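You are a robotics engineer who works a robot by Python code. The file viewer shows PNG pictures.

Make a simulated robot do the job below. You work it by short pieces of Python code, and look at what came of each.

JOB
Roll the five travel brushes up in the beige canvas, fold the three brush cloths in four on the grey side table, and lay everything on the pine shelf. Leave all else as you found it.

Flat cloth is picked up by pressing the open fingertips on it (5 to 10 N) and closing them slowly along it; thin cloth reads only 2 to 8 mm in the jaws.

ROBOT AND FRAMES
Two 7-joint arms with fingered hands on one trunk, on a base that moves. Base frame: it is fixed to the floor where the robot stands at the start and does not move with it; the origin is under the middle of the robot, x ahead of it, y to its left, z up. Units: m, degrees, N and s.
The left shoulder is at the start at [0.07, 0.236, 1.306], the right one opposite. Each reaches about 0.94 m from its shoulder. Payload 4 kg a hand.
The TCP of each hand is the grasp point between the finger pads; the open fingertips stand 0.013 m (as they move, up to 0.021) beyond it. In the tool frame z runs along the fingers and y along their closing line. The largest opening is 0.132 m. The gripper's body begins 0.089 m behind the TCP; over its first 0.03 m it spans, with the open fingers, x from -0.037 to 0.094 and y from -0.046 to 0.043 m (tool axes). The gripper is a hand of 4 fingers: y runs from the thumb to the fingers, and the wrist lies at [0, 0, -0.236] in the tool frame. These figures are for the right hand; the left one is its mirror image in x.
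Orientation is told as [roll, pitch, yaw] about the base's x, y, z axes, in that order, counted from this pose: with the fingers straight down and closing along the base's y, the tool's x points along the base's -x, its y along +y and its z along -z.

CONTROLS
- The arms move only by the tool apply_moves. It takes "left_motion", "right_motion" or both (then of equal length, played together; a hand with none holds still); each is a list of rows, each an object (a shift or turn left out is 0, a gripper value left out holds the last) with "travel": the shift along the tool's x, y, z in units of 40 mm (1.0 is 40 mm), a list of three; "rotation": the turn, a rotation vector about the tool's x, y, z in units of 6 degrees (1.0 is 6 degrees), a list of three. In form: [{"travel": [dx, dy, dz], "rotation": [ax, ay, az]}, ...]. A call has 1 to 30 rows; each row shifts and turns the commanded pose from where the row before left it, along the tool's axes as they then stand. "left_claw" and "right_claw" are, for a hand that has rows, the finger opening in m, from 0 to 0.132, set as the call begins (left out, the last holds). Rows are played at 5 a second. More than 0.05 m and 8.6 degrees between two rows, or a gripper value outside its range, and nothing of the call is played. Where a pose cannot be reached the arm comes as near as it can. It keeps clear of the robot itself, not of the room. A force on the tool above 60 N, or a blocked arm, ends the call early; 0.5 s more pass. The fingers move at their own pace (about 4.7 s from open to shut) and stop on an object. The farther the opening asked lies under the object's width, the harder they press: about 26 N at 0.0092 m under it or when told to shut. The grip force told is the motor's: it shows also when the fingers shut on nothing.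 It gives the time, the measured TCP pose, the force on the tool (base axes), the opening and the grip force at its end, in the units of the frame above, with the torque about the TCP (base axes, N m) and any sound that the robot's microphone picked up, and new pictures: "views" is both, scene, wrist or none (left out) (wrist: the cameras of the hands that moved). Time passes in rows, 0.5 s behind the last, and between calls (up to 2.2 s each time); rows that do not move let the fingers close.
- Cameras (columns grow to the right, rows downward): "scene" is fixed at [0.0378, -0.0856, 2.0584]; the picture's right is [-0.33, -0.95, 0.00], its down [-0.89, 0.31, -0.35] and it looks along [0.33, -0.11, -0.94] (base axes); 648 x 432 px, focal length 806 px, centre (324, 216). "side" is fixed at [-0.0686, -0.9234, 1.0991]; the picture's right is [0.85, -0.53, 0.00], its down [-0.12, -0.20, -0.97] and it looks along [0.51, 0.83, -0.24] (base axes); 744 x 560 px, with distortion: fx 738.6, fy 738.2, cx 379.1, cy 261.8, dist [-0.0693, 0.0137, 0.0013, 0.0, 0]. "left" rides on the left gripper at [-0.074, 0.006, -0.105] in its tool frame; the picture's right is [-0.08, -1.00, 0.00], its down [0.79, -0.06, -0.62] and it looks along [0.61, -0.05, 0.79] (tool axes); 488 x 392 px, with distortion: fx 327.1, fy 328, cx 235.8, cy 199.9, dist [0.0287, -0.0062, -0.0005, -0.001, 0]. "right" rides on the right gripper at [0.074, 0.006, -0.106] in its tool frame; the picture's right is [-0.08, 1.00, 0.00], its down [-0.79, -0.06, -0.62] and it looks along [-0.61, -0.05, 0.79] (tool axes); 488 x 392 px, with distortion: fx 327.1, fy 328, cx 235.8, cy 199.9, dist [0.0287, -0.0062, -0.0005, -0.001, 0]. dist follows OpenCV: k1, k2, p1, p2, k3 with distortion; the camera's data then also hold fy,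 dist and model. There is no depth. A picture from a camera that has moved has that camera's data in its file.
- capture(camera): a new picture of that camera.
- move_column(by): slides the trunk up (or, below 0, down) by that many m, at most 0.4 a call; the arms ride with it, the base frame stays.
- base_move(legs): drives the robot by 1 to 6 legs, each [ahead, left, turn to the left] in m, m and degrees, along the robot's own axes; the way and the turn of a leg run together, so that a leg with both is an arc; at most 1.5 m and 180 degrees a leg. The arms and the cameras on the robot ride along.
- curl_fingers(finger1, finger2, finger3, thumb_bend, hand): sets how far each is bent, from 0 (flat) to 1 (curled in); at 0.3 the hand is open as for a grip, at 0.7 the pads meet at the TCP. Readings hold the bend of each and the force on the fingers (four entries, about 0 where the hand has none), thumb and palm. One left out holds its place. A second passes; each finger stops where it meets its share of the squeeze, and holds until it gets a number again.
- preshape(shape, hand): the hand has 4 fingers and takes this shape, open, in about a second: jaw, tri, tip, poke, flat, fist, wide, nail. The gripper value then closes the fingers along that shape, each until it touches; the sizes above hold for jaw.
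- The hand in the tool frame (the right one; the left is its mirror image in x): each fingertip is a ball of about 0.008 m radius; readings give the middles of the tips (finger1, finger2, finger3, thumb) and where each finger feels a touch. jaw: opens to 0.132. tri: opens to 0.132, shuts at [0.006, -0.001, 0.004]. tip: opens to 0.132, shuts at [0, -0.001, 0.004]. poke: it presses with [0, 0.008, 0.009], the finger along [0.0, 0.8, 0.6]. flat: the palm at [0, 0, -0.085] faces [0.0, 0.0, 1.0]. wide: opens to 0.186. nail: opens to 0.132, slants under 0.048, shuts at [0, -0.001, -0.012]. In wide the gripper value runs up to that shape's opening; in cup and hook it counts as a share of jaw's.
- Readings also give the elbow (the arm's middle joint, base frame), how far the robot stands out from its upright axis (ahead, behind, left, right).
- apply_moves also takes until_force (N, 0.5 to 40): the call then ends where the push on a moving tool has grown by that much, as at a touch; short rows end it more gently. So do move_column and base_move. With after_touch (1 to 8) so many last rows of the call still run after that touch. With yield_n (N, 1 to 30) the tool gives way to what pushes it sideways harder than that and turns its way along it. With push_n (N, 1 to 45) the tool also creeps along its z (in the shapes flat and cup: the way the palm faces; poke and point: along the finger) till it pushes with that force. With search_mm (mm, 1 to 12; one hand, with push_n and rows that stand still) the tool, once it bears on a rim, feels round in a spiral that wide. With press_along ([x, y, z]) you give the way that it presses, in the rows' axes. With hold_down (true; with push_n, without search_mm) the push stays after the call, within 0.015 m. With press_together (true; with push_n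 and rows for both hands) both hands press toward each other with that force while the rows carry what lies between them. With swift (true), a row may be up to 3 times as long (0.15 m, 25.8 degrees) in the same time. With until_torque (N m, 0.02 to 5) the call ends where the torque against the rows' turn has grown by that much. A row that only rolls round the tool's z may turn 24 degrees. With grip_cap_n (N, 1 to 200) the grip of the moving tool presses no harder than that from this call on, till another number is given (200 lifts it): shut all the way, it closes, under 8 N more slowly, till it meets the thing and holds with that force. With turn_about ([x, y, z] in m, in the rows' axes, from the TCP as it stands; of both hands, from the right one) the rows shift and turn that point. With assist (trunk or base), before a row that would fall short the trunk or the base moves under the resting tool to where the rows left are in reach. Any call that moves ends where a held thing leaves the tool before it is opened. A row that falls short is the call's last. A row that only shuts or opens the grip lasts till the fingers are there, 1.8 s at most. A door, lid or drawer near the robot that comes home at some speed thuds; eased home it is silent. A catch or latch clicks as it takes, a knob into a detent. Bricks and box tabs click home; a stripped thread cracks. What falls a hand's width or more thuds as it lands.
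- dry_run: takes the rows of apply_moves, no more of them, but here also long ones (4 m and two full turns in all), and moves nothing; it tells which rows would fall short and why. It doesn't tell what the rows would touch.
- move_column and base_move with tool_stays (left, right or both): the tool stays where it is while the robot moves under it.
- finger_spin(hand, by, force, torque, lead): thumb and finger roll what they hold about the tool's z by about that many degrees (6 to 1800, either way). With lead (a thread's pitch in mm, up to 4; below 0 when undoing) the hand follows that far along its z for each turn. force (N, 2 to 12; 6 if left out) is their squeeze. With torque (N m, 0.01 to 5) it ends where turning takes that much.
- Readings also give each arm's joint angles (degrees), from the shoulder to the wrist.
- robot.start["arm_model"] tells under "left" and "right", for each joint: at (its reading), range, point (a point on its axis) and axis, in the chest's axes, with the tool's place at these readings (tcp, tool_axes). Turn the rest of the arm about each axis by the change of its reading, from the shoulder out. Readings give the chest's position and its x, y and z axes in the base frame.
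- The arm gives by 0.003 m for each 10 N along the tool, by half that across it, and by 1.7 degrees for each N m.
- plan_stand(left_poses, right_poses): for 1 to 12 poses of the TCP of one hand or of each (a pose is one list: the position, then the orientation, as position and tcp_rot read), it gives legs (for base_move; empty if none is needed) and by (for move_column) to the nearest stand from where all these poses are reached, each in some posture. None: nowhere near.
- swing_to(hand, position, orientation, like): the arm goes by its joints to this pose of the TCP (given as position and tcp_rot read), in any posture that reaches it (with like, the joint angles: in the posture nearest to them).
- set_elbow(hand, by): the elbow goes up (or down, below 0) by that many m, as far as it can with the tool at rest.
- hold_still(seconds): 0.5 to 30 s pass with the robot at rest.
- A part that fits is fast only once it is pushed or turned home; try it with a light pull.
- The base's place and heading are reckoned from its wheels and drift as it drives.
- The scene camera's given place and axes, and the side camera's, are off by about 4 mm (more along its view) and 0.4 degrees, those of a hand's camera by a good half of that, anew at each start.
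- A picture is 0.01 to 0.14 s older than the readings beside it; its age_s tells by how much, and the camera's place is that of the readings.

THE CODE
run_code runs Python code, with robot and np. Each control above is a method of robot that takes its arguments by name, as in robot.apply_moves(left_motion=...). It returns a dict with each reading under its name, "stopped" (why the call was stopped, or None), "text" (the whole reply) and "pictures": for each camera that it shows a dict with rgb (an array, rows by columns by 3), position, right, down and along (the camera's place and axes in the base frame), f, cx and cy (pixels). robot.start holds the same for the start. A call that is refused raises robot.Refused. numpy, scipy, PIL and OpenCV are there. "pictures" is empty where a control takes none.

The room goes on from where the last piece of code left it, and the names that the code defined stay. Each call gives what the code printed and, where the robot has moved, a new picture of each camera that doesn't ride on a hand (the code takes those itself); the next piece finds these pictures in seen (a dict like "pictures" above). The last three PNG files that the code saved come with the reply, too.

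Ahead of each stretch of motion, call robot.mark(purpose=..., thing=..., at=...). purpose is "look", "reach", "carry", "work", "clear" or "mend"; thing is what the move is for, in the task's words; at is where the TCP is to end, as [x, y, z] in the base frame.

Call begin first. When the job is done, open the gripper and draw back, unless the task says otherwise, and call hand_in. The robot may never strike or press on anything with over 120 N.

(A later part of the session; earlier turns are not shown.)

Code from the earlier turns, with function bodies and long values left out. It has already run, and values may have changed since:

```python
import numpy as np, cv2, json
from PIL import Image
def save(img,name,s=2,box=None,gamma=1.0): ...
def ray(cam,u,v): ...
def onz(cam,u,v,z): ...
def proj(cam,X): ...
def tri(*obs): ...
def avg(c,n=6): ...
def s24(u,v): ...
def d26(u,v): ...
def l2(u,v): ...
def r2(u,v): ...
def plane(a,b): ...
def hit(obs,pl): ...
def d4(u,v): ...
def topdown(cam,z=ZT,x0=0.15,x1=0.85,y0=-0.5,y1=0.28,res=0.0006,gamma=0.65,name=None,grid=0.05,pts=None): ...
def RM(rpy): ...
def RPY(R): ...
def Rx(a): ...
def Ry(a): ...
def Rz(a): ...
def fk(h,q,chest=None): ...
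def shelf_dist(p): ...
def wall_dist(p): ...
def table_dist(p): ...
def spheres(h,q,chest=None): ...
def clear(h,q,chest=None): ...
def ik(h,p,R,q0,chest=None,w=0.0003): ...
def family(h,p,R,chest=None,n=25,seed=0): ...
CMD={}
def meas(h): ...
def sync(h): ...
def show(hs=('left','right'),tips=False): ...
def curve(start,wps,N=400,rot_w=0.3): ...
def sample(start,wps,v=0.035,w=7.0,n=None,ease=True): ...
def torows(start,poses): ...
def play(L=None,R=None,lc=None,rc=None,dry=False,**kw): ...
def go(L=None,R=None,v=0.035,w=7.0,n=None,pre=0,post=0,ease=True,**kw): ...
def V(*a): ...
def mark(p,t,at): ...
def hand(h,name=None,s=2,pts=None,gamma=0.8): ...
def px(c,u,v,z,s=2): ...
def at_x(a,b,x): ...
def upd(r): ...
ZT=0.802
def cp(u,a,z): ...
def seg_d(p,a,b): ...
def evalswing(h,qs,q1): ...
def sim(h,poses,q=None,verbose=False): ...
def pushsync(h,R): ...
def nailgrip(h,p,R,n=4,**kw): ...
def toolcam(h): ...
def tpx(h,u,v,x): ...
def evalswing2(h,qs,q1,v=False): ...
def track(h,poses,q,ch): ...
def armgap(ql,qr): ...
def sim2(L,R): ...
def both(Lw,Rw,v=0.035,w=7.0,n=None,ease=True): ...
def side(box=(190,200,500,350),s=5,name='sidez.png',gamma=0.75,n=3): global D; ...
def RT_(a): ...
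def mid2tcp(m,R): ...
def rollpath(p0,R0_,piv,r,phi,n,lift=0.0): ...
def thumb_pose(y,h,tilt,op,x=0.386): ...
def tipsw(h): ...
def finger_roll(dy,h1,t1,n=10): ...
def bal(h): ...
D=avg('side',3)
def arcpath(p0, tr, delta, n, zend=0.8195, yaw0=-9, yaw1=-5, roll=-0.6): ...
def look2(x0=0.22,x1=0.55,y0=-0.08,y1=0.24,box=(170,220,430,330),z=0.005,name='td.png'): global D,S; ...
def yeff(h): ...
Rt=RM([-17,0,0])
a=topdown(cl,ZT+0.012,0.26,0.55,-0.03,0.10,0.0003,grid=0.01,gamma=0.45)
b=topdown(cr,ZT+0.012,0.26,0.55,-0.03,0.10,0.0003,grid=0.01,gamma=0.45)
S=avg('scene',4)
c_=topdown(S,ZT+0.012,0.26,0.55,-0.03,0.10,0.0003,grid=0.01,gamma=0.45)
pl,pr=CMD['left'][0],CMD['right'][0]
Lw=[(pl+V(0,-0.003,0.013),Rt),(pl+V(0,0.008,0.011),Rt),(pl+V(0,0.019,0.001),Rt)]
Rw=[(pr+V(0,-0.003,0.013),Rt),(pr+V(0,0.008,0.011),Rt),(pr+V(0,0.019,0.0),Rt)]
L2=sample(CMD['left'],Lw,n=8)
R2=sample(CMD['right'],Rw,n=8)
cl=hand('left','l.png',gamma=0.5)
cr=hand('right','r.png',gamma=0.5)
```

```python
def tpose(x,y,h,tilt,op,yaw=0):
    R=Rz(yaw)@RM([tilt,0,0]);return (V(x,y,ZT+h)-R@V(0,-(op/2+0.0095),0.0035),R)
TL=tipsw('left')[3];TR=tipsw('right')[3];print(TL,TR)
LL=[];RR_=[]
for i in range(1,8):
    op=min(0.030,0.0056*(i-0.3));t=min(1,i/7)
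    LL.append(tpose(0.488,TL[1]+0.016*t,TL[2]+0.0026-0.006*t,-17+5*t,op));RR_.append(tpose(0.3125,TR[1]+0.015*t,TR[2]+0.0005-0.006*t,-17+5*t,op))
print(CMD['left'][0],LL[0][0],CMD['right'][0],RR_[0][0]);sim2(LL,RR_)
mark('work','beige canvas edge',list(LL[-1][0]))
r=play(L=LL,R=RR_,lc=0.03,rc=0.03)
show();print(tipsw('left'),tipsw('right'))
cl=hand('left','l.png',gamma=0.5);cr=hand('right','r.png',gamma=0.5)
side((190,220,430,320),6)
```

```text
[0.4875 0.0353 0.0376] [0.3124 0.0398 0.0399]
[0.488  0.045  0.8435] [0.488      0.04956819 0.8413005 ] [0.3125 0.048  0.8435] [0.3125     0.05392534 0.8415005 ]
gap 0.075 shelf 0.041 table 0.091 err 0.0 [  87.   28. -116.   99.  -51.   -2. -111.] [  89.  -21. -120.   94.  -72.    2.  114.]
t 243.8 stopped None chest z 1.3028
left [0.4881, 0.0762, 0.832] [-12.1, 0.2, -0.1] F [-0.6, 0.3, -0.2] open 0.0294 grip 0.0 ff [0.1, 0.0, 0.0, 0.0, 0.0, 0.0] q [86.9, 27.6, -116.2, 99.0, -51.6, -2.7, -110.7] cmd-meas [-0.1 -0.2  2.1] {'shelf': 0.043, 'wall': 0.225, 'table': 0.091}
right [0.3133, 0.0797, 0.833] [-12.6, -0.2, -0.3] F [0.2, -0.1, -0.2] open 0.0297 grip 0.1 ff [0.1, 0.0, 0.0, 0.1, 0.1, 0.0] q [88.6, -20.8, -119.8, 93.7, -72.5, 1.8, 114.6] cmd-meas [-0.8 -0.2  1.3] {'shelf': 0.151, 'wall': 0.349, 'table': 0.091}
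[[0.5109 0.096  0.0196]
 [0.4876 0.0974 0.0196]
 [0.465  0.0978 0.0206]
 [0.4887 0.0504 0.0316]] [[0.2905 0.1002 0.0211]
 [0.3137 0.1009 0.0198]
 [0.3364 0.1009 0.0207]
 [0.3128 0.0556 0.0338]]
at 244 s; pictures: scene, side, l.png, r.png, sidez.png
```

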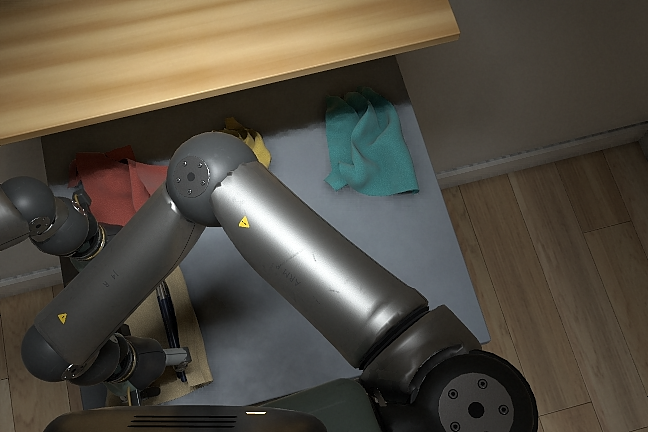

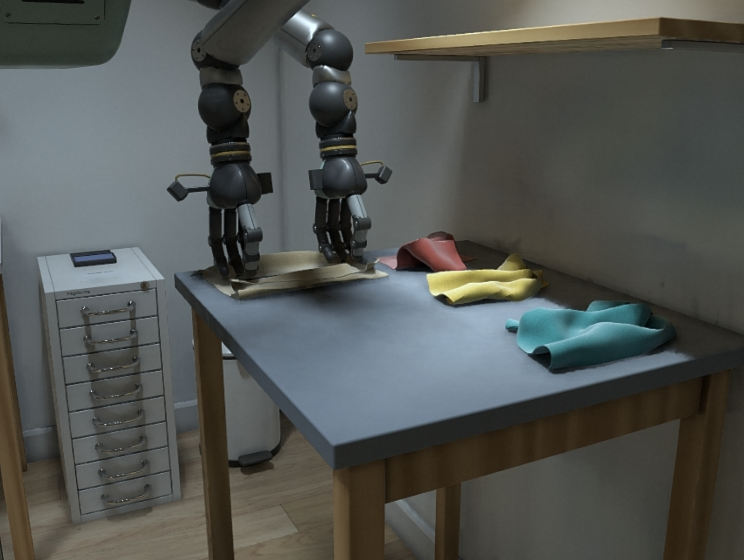

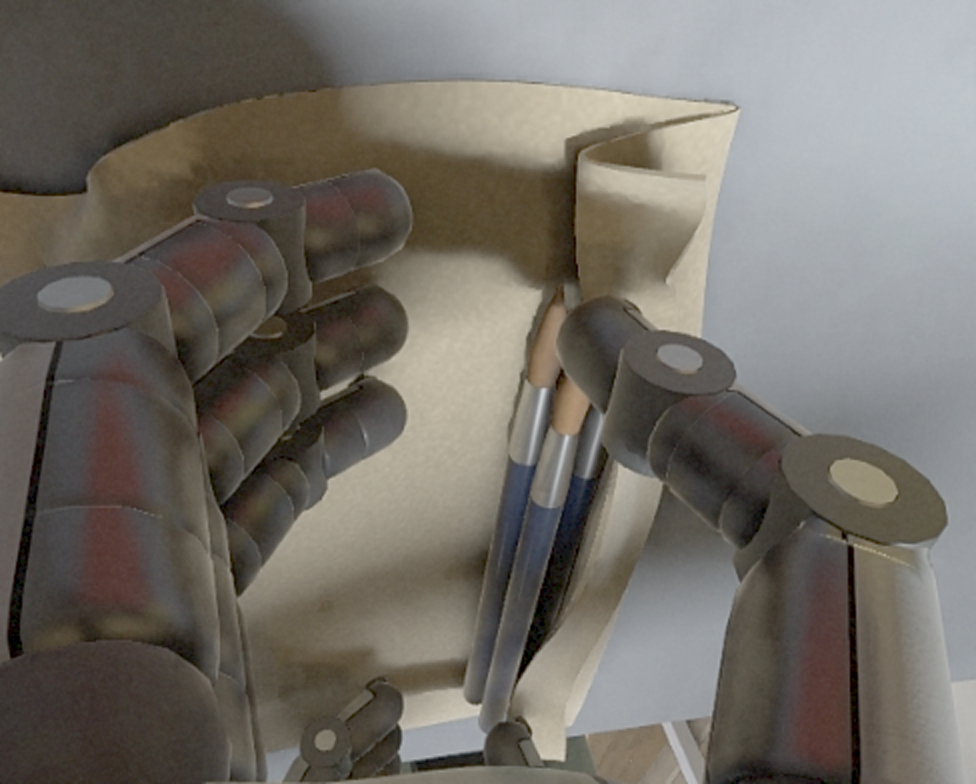

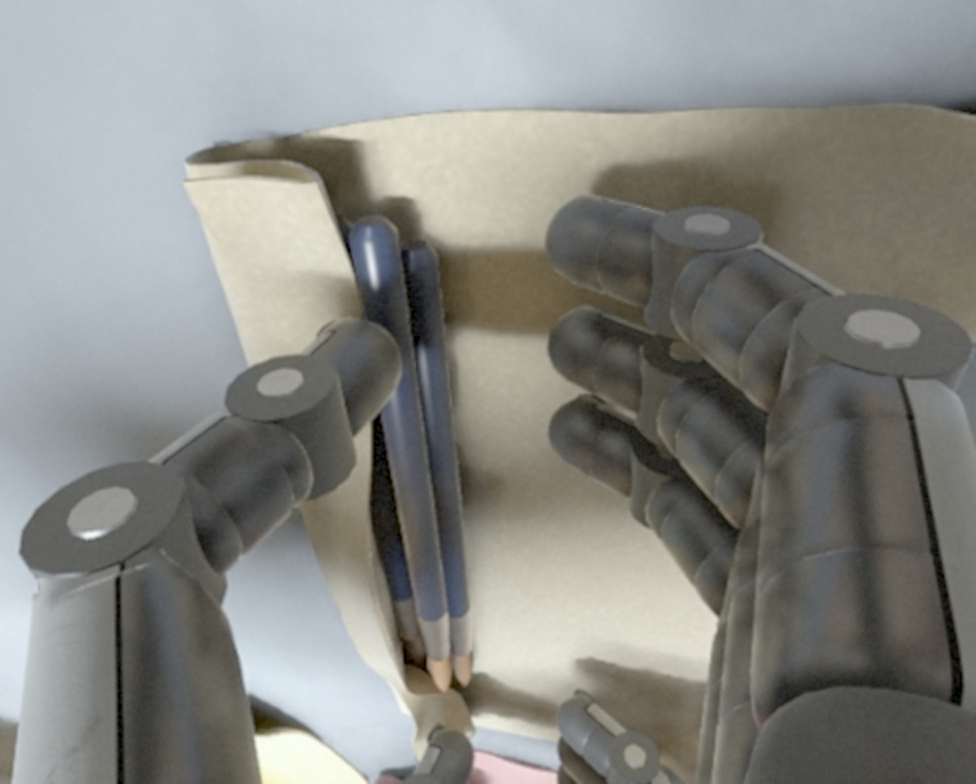

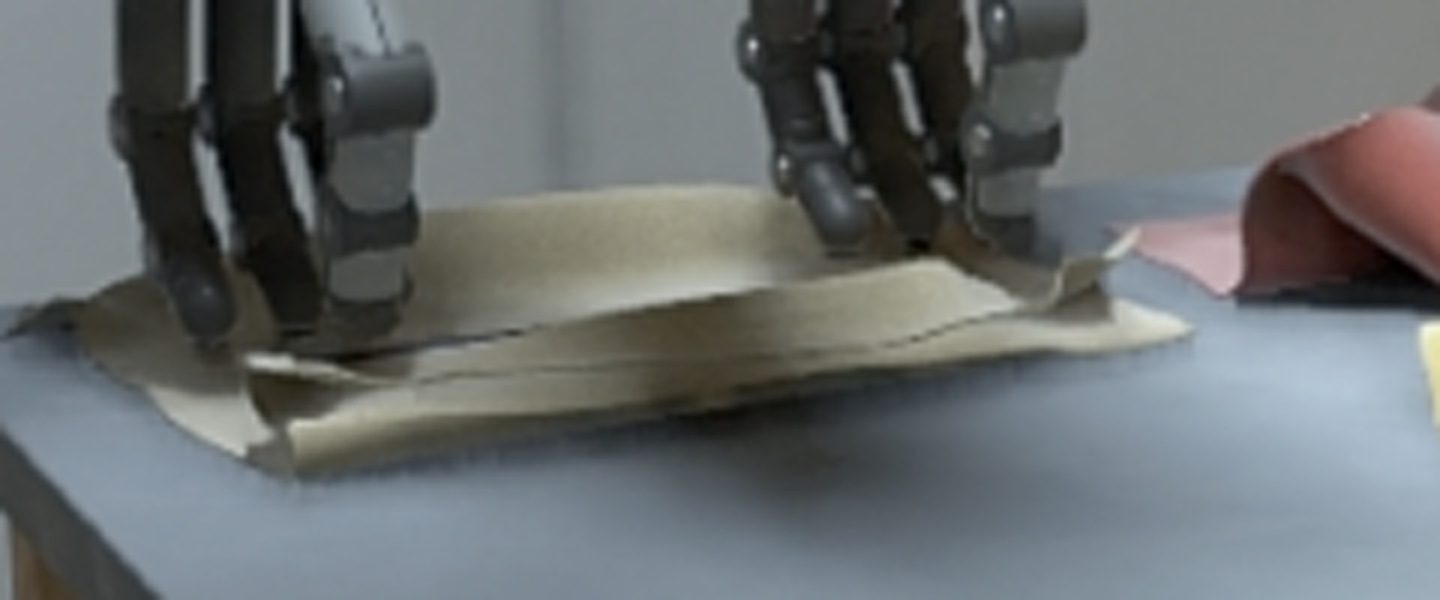

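```python
sd=lambda u,v:((u+.5)/6-.5+190,(v+.5)/6-.5+220)
h2=lambda u,v:((u+.5)/2-.5,(v+.5)/2-.5)
S=avg('scene',4)
save(S['rgb'],'s.png',8,box=(130,260,230,410),gamma=0.6)
save(cl['rgb'],'l2.png',7,box=(260,30,400,200),gamma=0.6)
save(cr['rgb'],'r2.png',7,box=(80,50,240,230),gamma=0.6)
```

```text
at 244 s; pictures: s.png, l2.png, r2.png
```

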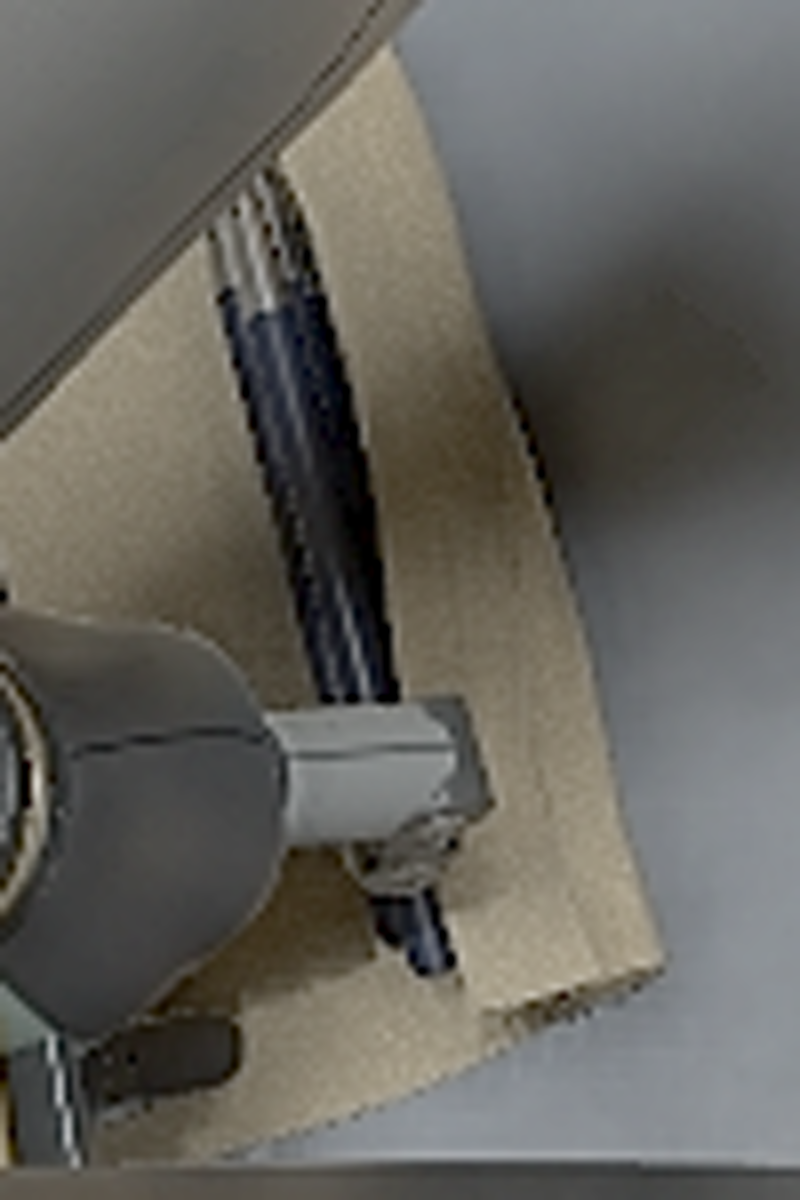

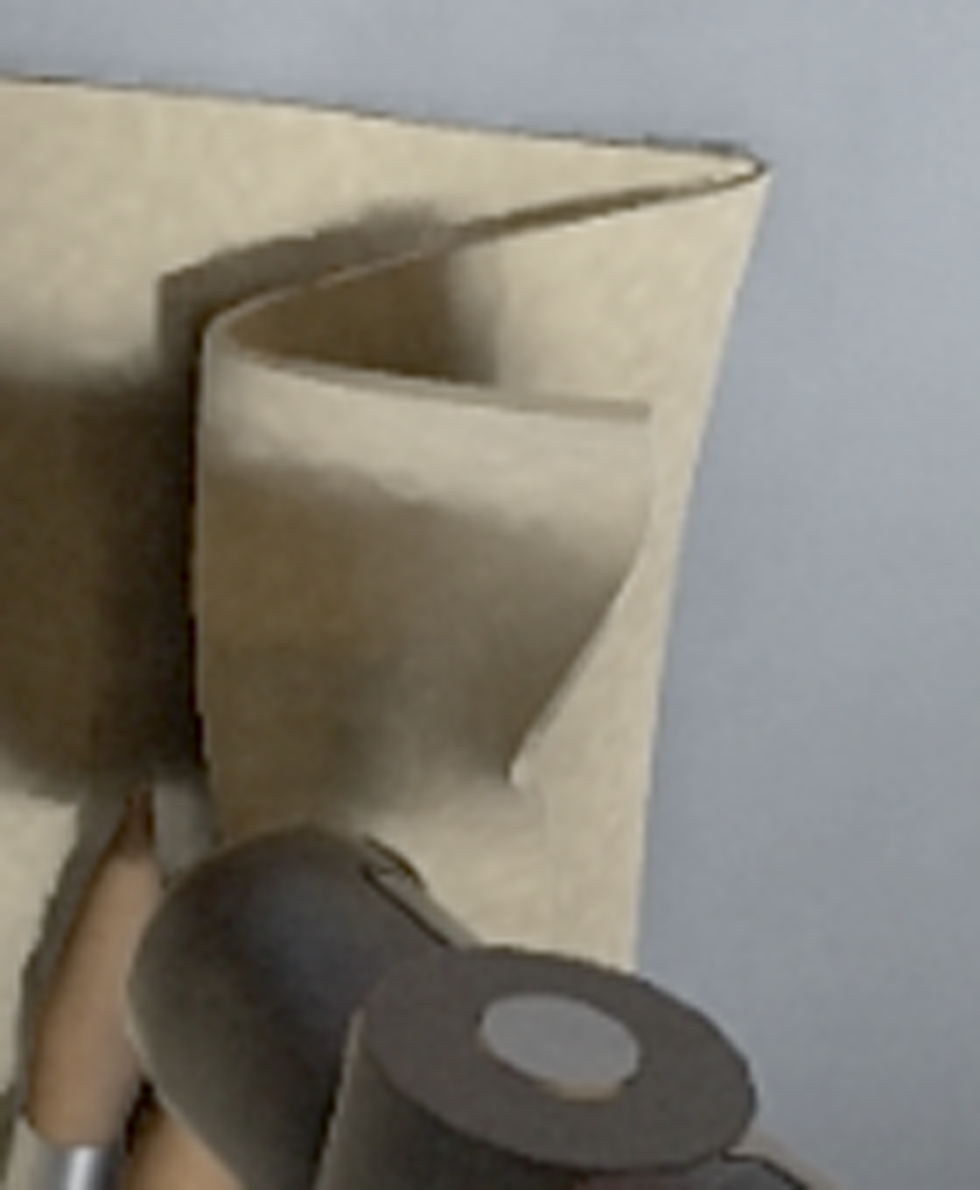

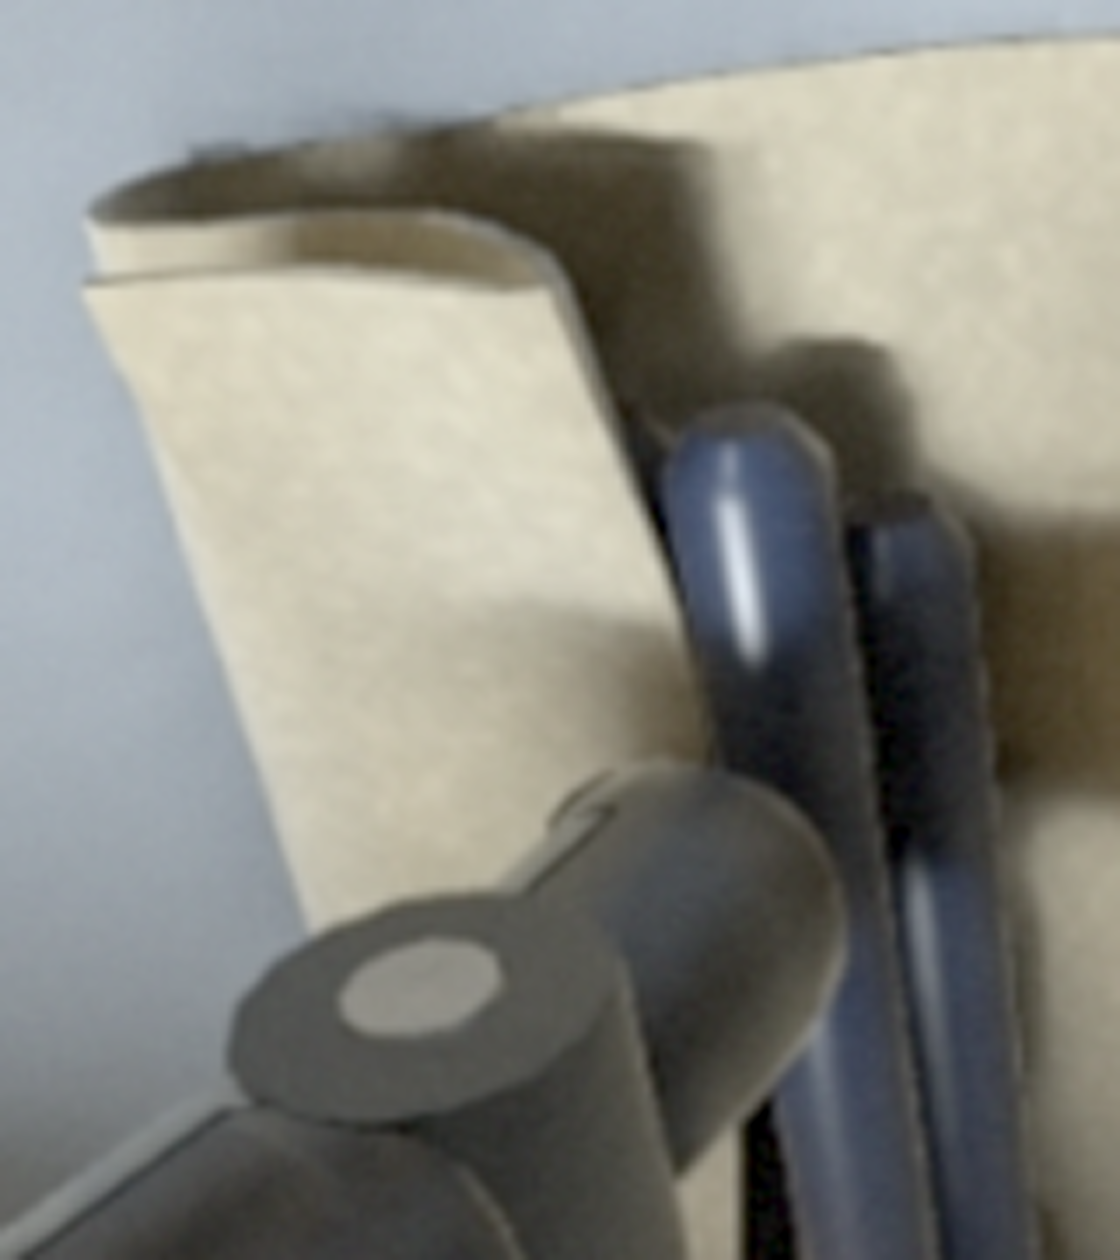

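```python
l7=lambda u,v:((u+.5)/7-.5+260,(v+.5)/7-.5+30)
r7=lambda u,v:((u+.5)/7-.5+80,(v+.5)/7-.5+50)
s8=lambda u,v:((u+.5)/8-.5+130,(v+.5)/8-.5+260)
print('far corner',tri((cl,*l7(650,408)),(D,*sd(1138,230))))
print('far edge low',tri((cl,*l7(512,778)),(D,*sd(1045,306))))
print('far rear fold',tri((cl,*l7(768,172)),(D,*sd(1190,328))))
for z in (0.012,0.018,0.024): print('far curl',onz(cl,*l7(208,335),ZT+z).round(4))
print('near corner',tri((cr,*r7(85,288)),(S,*s8(605,972))))
print('near rear fold',tri((cr,*r7(88,215)),(S,*s8(662,962))),tri((cr,*r7(88,215)),(D,*sd(293,440))))
print('near curl',tri((cr,*r7(560,275)),(D,*sd(247,362))),tri((cr,*r7(560,275)),(S,*s8(470,1015))))
print('top brush butt',tri((cr,*r7(750,430)),(S,*s8(432,965))))
side((222,265,272,305),22,name='a.png');side((355,245,405,285),22,name='b.png')
```

```text
far corner (array([0.5253, 0.0364, 0.831 ]), [0.0005, 0.0005])
far edge low (array([0.4948, 0.0294, 0.8159]), [0.0013, 0.0013])
far rear fold (array([0.5302, 0.0184, 0.8078]), [0.0004, 0.0004])
far curl [0.5227 0.0537 0.814 ]
far curl [0.5247 0.0562 0.82  ]
far curl [0.5267 0.0587 0.826 ]
near corner (array([0.2795, 0.0225, 0.8232]), [0.0005, 0.0005])
near rear fold (array([0.2806, 0.0129, 0.8081]), [0.0005, 0.0005]) (array([0.2813, 0.0165, 0.8145]), [0.0023, 0.0023])
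near curl (array([0.2823, 0.0507, 0.8246]), [0.0035, 0.0035]) (array([0.2805, 0.0493, 0.8192]), [0.0002, 0.0002])
top brush butt (array([0.2937, 0.0546, 0.8096]), [0.0, 0.0])
at 244 s; pictures: a.png, b.png
```

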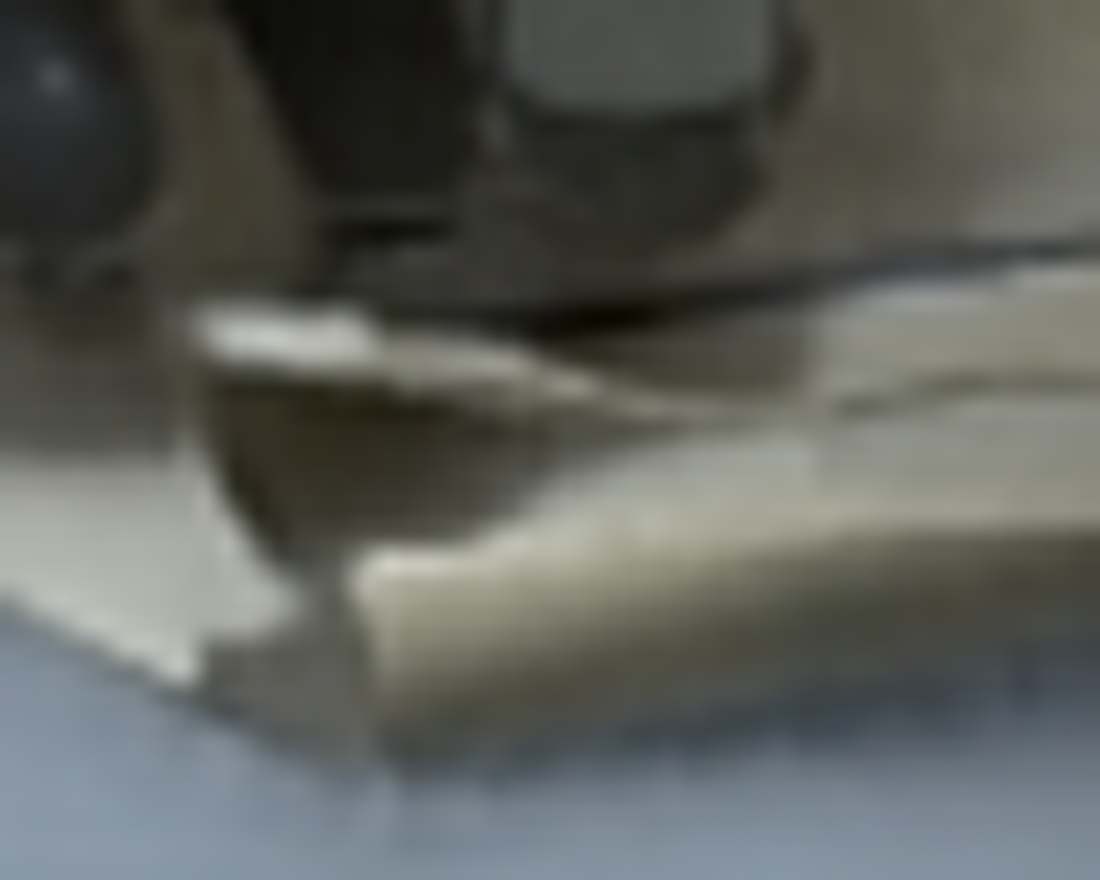

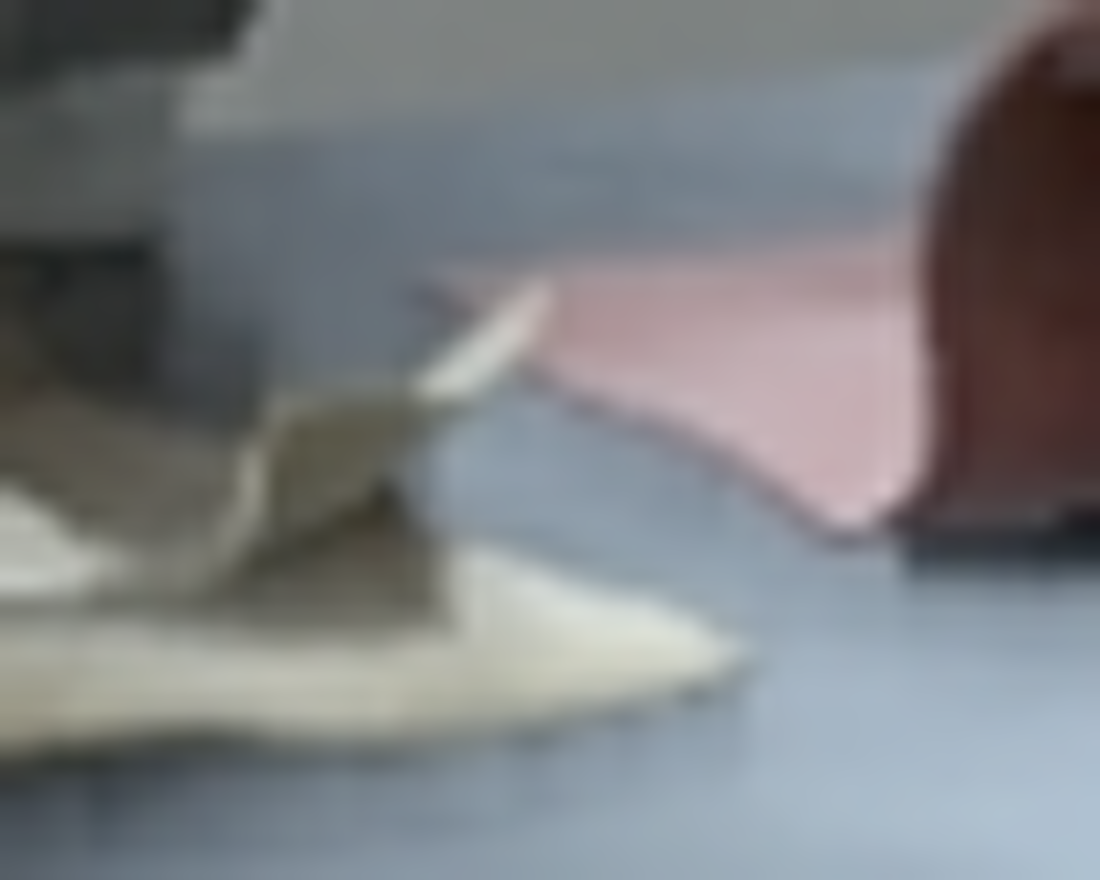

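```python
op=0.056
Lw=[tpose(0.492,0.040,0.048,-6,0.04),tpose(0.508,0.008,0.040,4,op),tpose(0.514,0.003,0.020,8,op),tpose(0.514,0.020,0.0165,8,op),tpose(0.514,0.034,0.017,8,op)]
Rw=[tpose(0.308,0.044,0.048,-6,0.04),tpose(0.290,0.004,0.040,4,op),tpose(0.283,-0.004,0.019,8,op),tpose(0.283,0.010,0.015,8,op),tpose(0.283,0.023,0.0155,8,op)]
L2=sample(CMD['left'],Lw[:3],n=10);L2+=sample(L2[-1],Lw[3:],n=5,ease=False)
R2=sample(CMD['right'],Rw[:3],n=10);R2+=sample(R2[-1],Rw[3:],n=5,ease=False)
sim2(L2,R2)
```

```text
gap 0.075 shelf 0.01 table 0.084 err 0.0 [  89.    7. -120.   82.  -67.    1. -104.] [  86.   -1. -120.  116.  -57.  -19.  112.]
at 244 s; pictures: none, as the robot has not moved
```

```python
def tpose(x,y,h,tilt,op,yaw=0,lean=0):
    R=Rz(yaw)@Ry(-lean)@RM([tilt,0,0]);return (V(x,y,ZT+h)-R@V(0,-(op/2+0.0095),0.0035),R)
Lw=[tpose(0.492,0.040,0.048,-6,0.04,0,2),tpose(0.508,0.008,0.040,4,op,0,5),tpose(0.514,0.003,0.021,8,op,0,6),tpose(0.514,0.020,0.018,8,op,0,6),tpose(0.514,0.034,0.018,8,op,0,6)]
print(Lw[-1][1]@V(0,0,-1))
L2=sample(CMD['left'],Lw[:3],n=10);L2+=sample(L2[-1],Lw[3:],n=5,ease=False)
sim2(L2,R2)
mark('mend','beige canvas edge',list(L2[-1][0]))
r=play(L=L2,R=R2,lc=op,rc=op)
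show();print(tipsw('left'),tipsw('right'))
cl=hand('left','l.png',gamma=0.5);cr=hand('right','r.png',gamma=0.5)
side((190,220,430,320),6)
```

```text
[-0.10372693 -0.12360148  0.98689584]
gap 0.069 shelf 0.032 table 0.084 err 0.0 [  89.    9. -120.   89.  -66.   -7.  -99.] [  86.   -1. -120.  116.  -57.  -19.  112.]
t 247.8 stopped None chest z 1.3033
left [0.5134, 0.0709, 0.8262] [8.1, -6.1, -0.3] F [-0.8, 0.7, -0.6] open 0.0546 grip 0.1 ff [0.1, 0.1, 0.1, 0.0, 0.0, 0.0] q [88.7, 8.9, -120.0, 89.0, -66.7, -8.3, -99.0] cmd-meas [-0.2 -0.1  1.9] {'shelf': 0.036, 'wall': 0.209, 'table': 0.086}
right [0.284, 0.0598, 0.8239] [7.6, -0.1, -0.1] F [-0.2, 0.1, -0.2] open 0.0552 grip 0.0 ff [0.1, 0.1, 0.0, 0.0, 0.0, 0.0] q [85.6, -1.8, -120.5, 115.7, -56.7, -20.0, 112.5] cmd-meas [-1.  -0.   1.7] {'shelf': 0.109, 'wall': 0.311, 'table': 0.084}
[[0.5365 0.1072 0.0259]
 [0.5136 0.1071 0.0229]
 [0.4907 0.1061 0.0218]
 [0.5144 0.0348 0.016 ]] [[0.2617 0.0967 0.0216]
 [0.2841 0.0963 0.0211]
 [0.3066 0.0961 0.0213]
 [0.2836 0.0238 0.0131]]
at 248 s; pictures: scene, side, l.png, r.png, sidez.png
```

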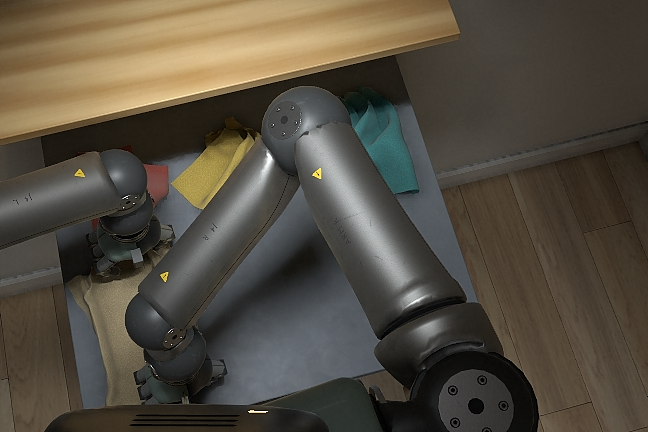

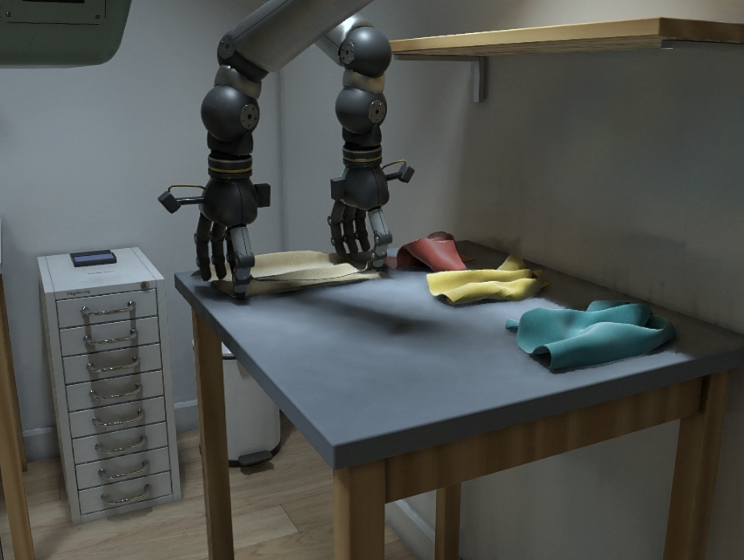

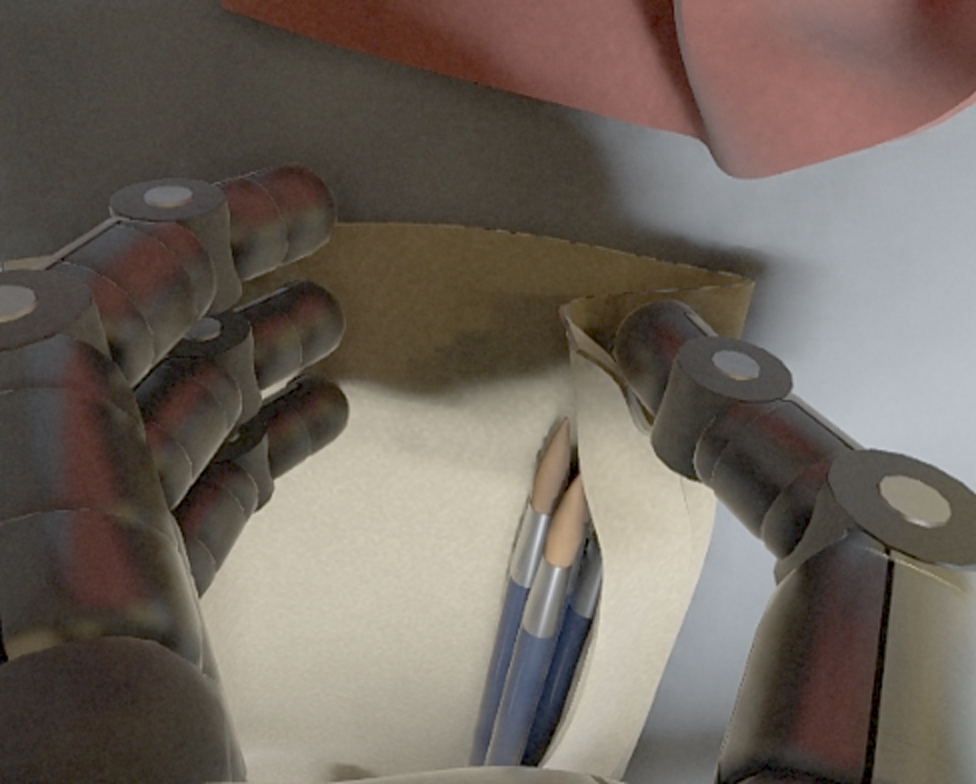

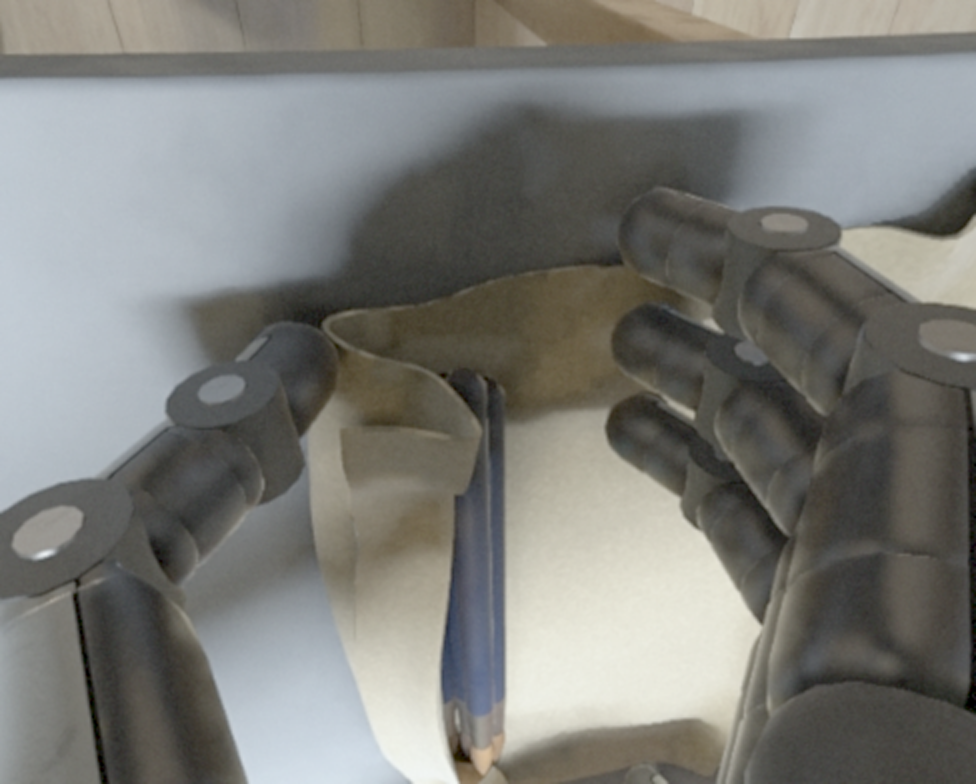

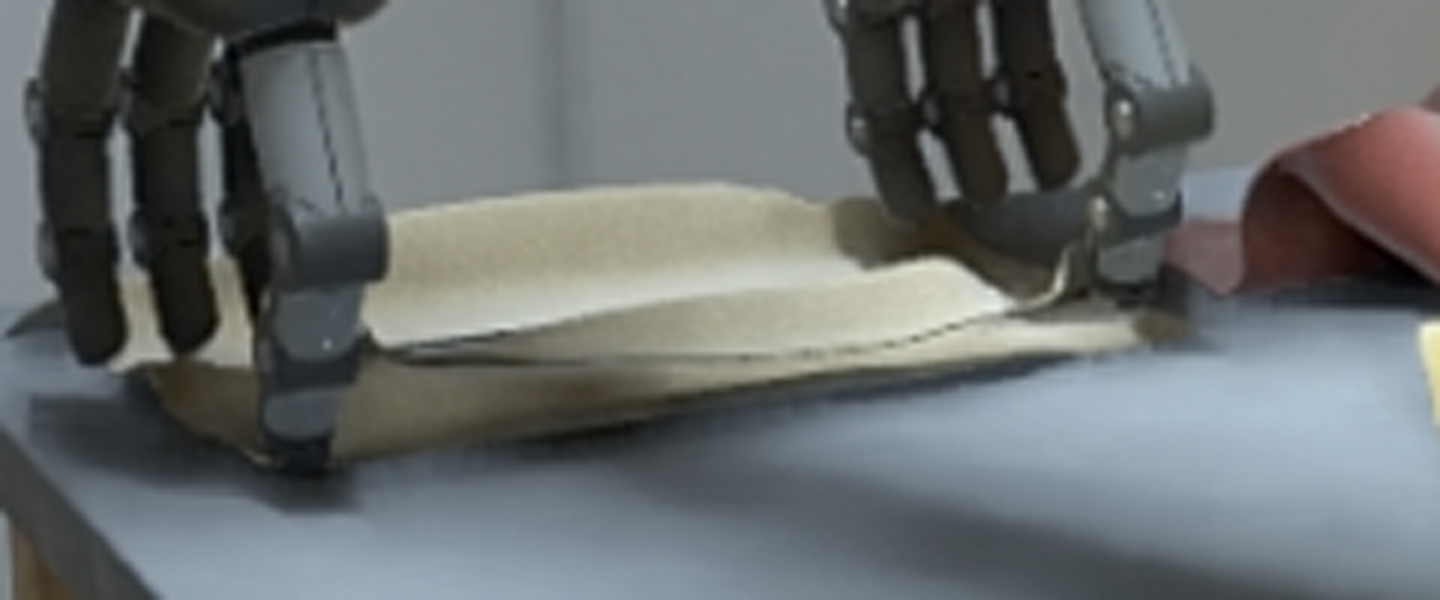

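```python
for z in (0.02,0.025,0.03,0.035):
    X=px(cr,342,430,ZT+z);print('corner',X,(proj(D,X[None])[0]-[190,220]+.5)*6,' curl',px(cr,480,437,ZT+z),' fold',px(cr,324,322,ZT+z-0.012))
side((222,255,292,305),16,name='a.png')
save(cr['rgb'],'r2.png',7,box=(130,130,290,300),gamma=0.5)
save(cl['rgb'],'l2.png',7,box=(240,120,400,290),gamma=0.5)
```

```text
corner [0.2962 0.0312 0.822 ] [320.46705025 390.28591787]  curl [0.3037 0.06   0.822 ]  fold [0.277  0.0311 0.81  ]
corner [0.2921 0.0322 0.827 ] [301.53975176 371.24165396]  curl [0.2993 0.0596 0.827 ]  fold [0.2742 0.032  0.815 ]
corner [0.2881 0.0331 0.832 ] [283.08978827 352.14682612]  curl [0.2949 0.0592 0.832 ]  fold [0.2713 0.0328 0.82  ]
corner [0.284 0.034 0.837] [264.15471848 333.02145386]  curl [0.2905 0.0588 0.837 ]  fold [0.2685 0.0337 0.825 ]
at 248 s; pictures: a.png, r2.png, l2.png
```

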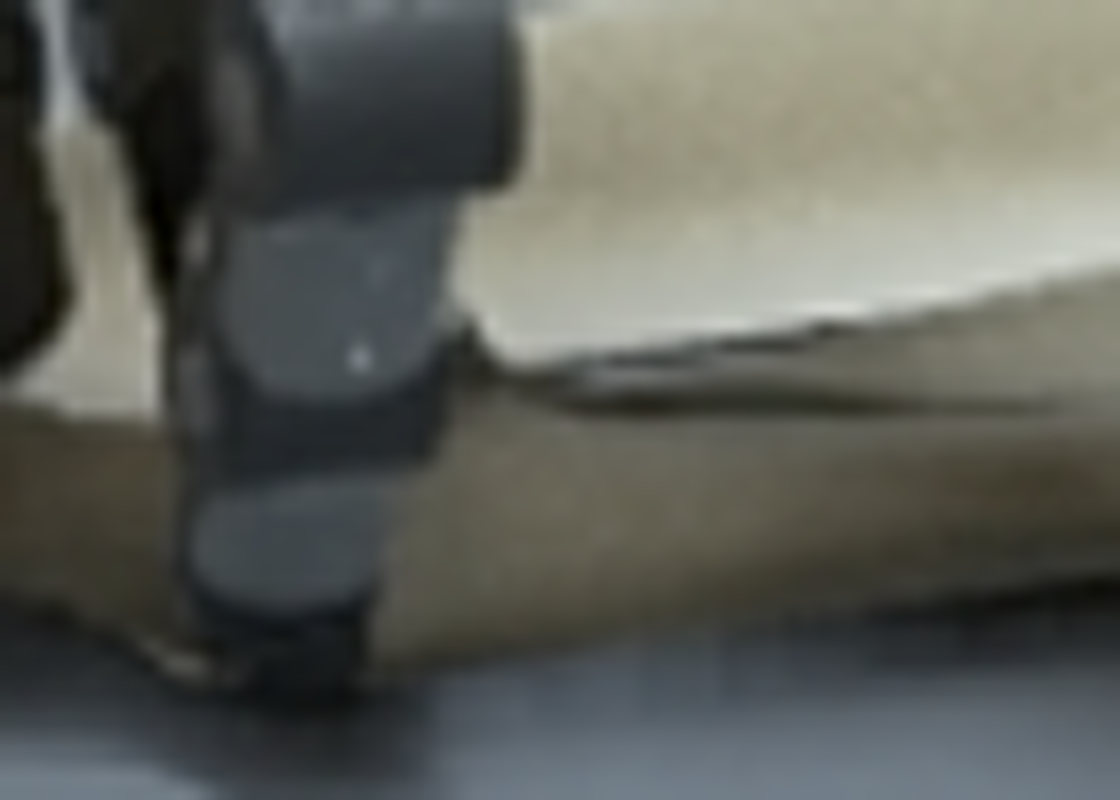

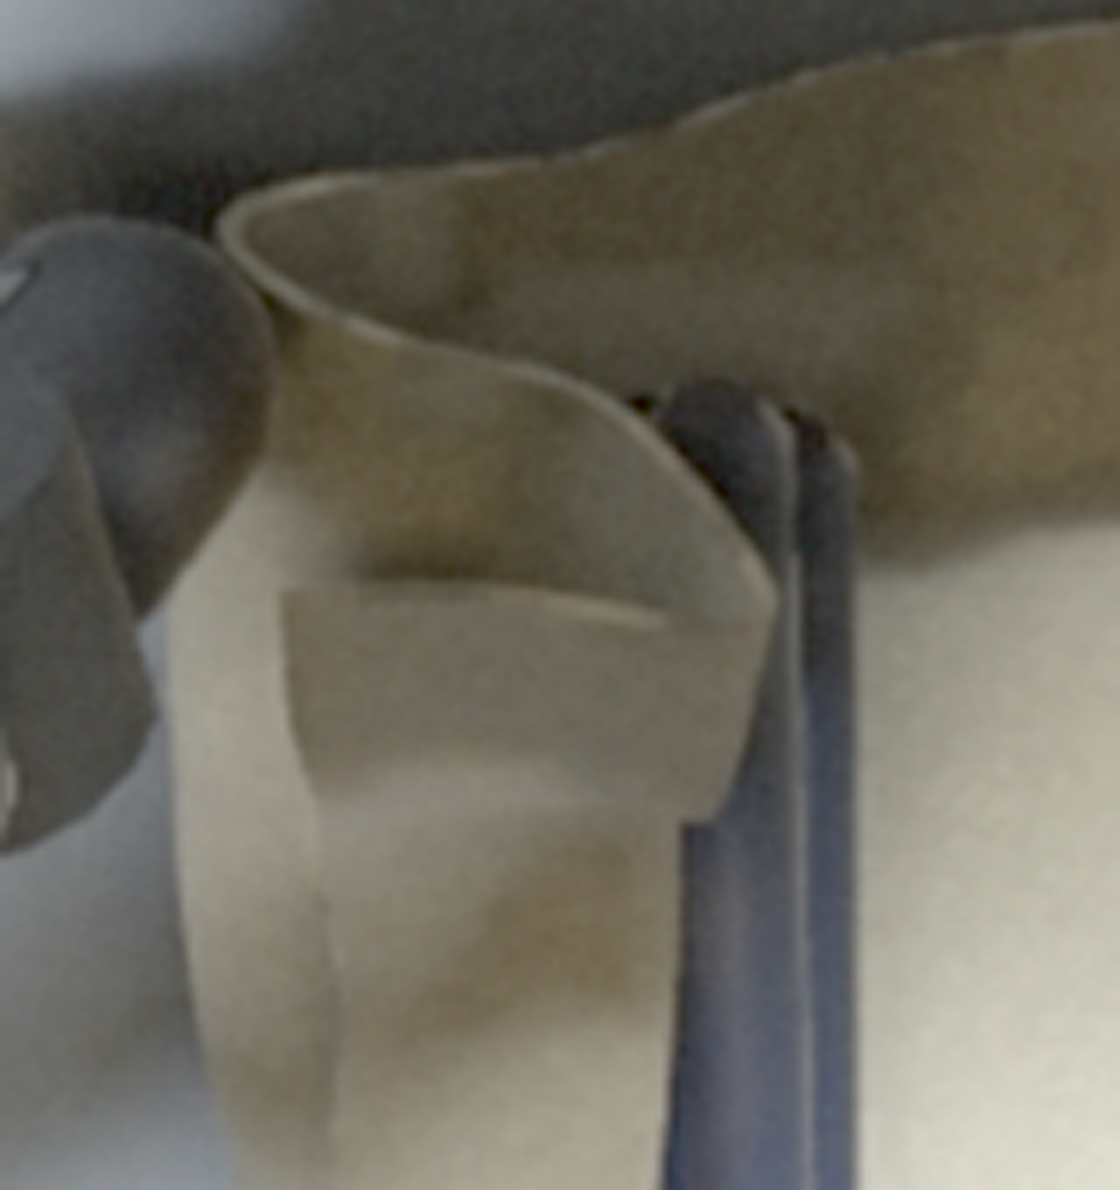

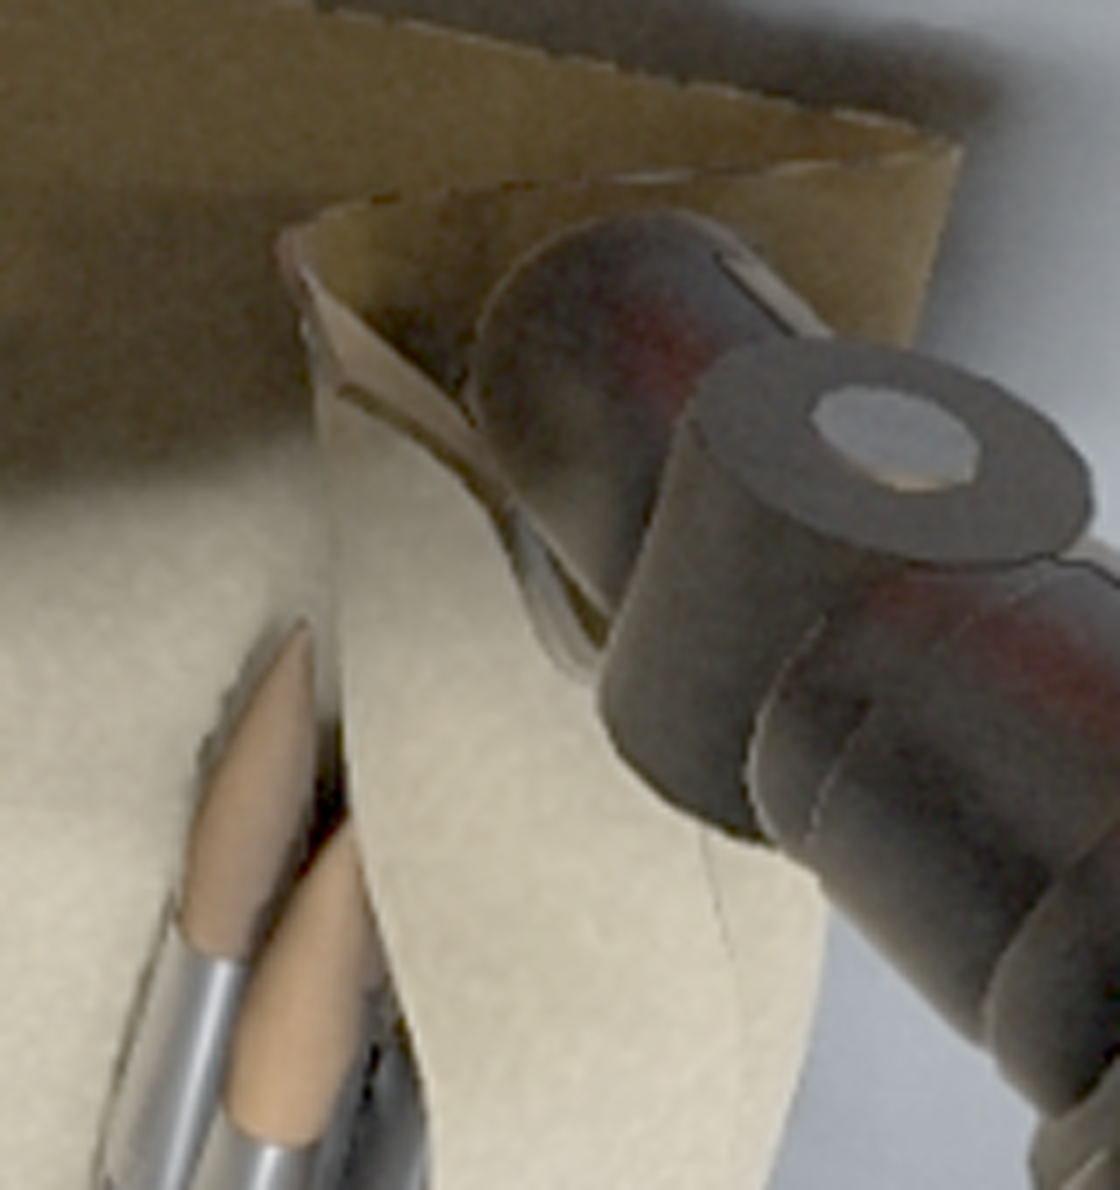

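```python
Lw=[tpose(0.507,0.048,0.022,6,op,0,5),tpose(0.492,0.060,0.028,5,op,0,3),tpose(0.472,0.072,0.030,5,op,0,0)]
Rw=[tpose(0.285,0.028,0.026,6,op),tpose(0.289,0.046,0.029,5,op),tpose(0.298,0.062,0.031,5,op),tpose(0.312,0.076,0.031,5,op)]
L2=sample(CMD['left'],Lw,n=11);R2=sample(CMD['right'],Rw,n=11)
sim2(L2,R2)
mark('work','beige canvas edge',list(L2[-1][0]))
r=play(L=L2,R=R2)
show();print(tipsw('left'),tipsw('right'))
cl=hand('left','l.png',gamma=0.5);cr=hand('right','r.png',gamma=0.5)
side((190,220,430,320),6)
```

```text
gap 0.051 shelf 0.033 table 0.087 err 0.0 [  90.   19. -119.   99.  -65.   -5. -101.] [  87.  -10. -117.  103.  -61.  -10.  111.]
t 250.3 stopped None chest z 1.3028
left [0.4719, 0.1098, 0.8363] [5.2, -0.1, -0.1] F [-0.4, 0.6, -0.7] open 0.0546 grip 0.0 ff [0.0, 0.0, 0.0, 0.1, 0.0, 0.1] q [90.2, 18.4, -119.1, 99.0, -66.3, -5.4, -100.2] cmd-meas [ 0.1 -0.6  1.9] {'shelf': 0.052, 'wall': 0.242, 'table': 0.098}
right [0.3122, 0.1132, 0.838] [4.6, 0.0, -0.1] F [0.3, -0.1, -0.3] open 0.0552 grip 0.0 ff [0.0, 0.0, 0.0, 0.0, 0.0, 0.0] q [87.4, -10.0, -116.6, 103.9, -60.8, -10.6, 112.0] cmd-meas [-0.2 -0.   1.2] {'shelf': 0.126, 'wall': 0.322, 'table': 0.099}
[[0.495  0.1461 0.0318]
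 [0.4719 0.1459 0.0312]
 [0.449  0.1449 0.0325]
 [0.4721 0.0734 0.0279]] [[0.2899 0.1501 0.0338]
 [0.3123 0.1497 0.0332]
 [0.3348 0.1494 0.0334]
 [0.3117 0.0768 0.0291]]
at 250 s; pictures: scene, side, l.png, r.png, sidez.png
```

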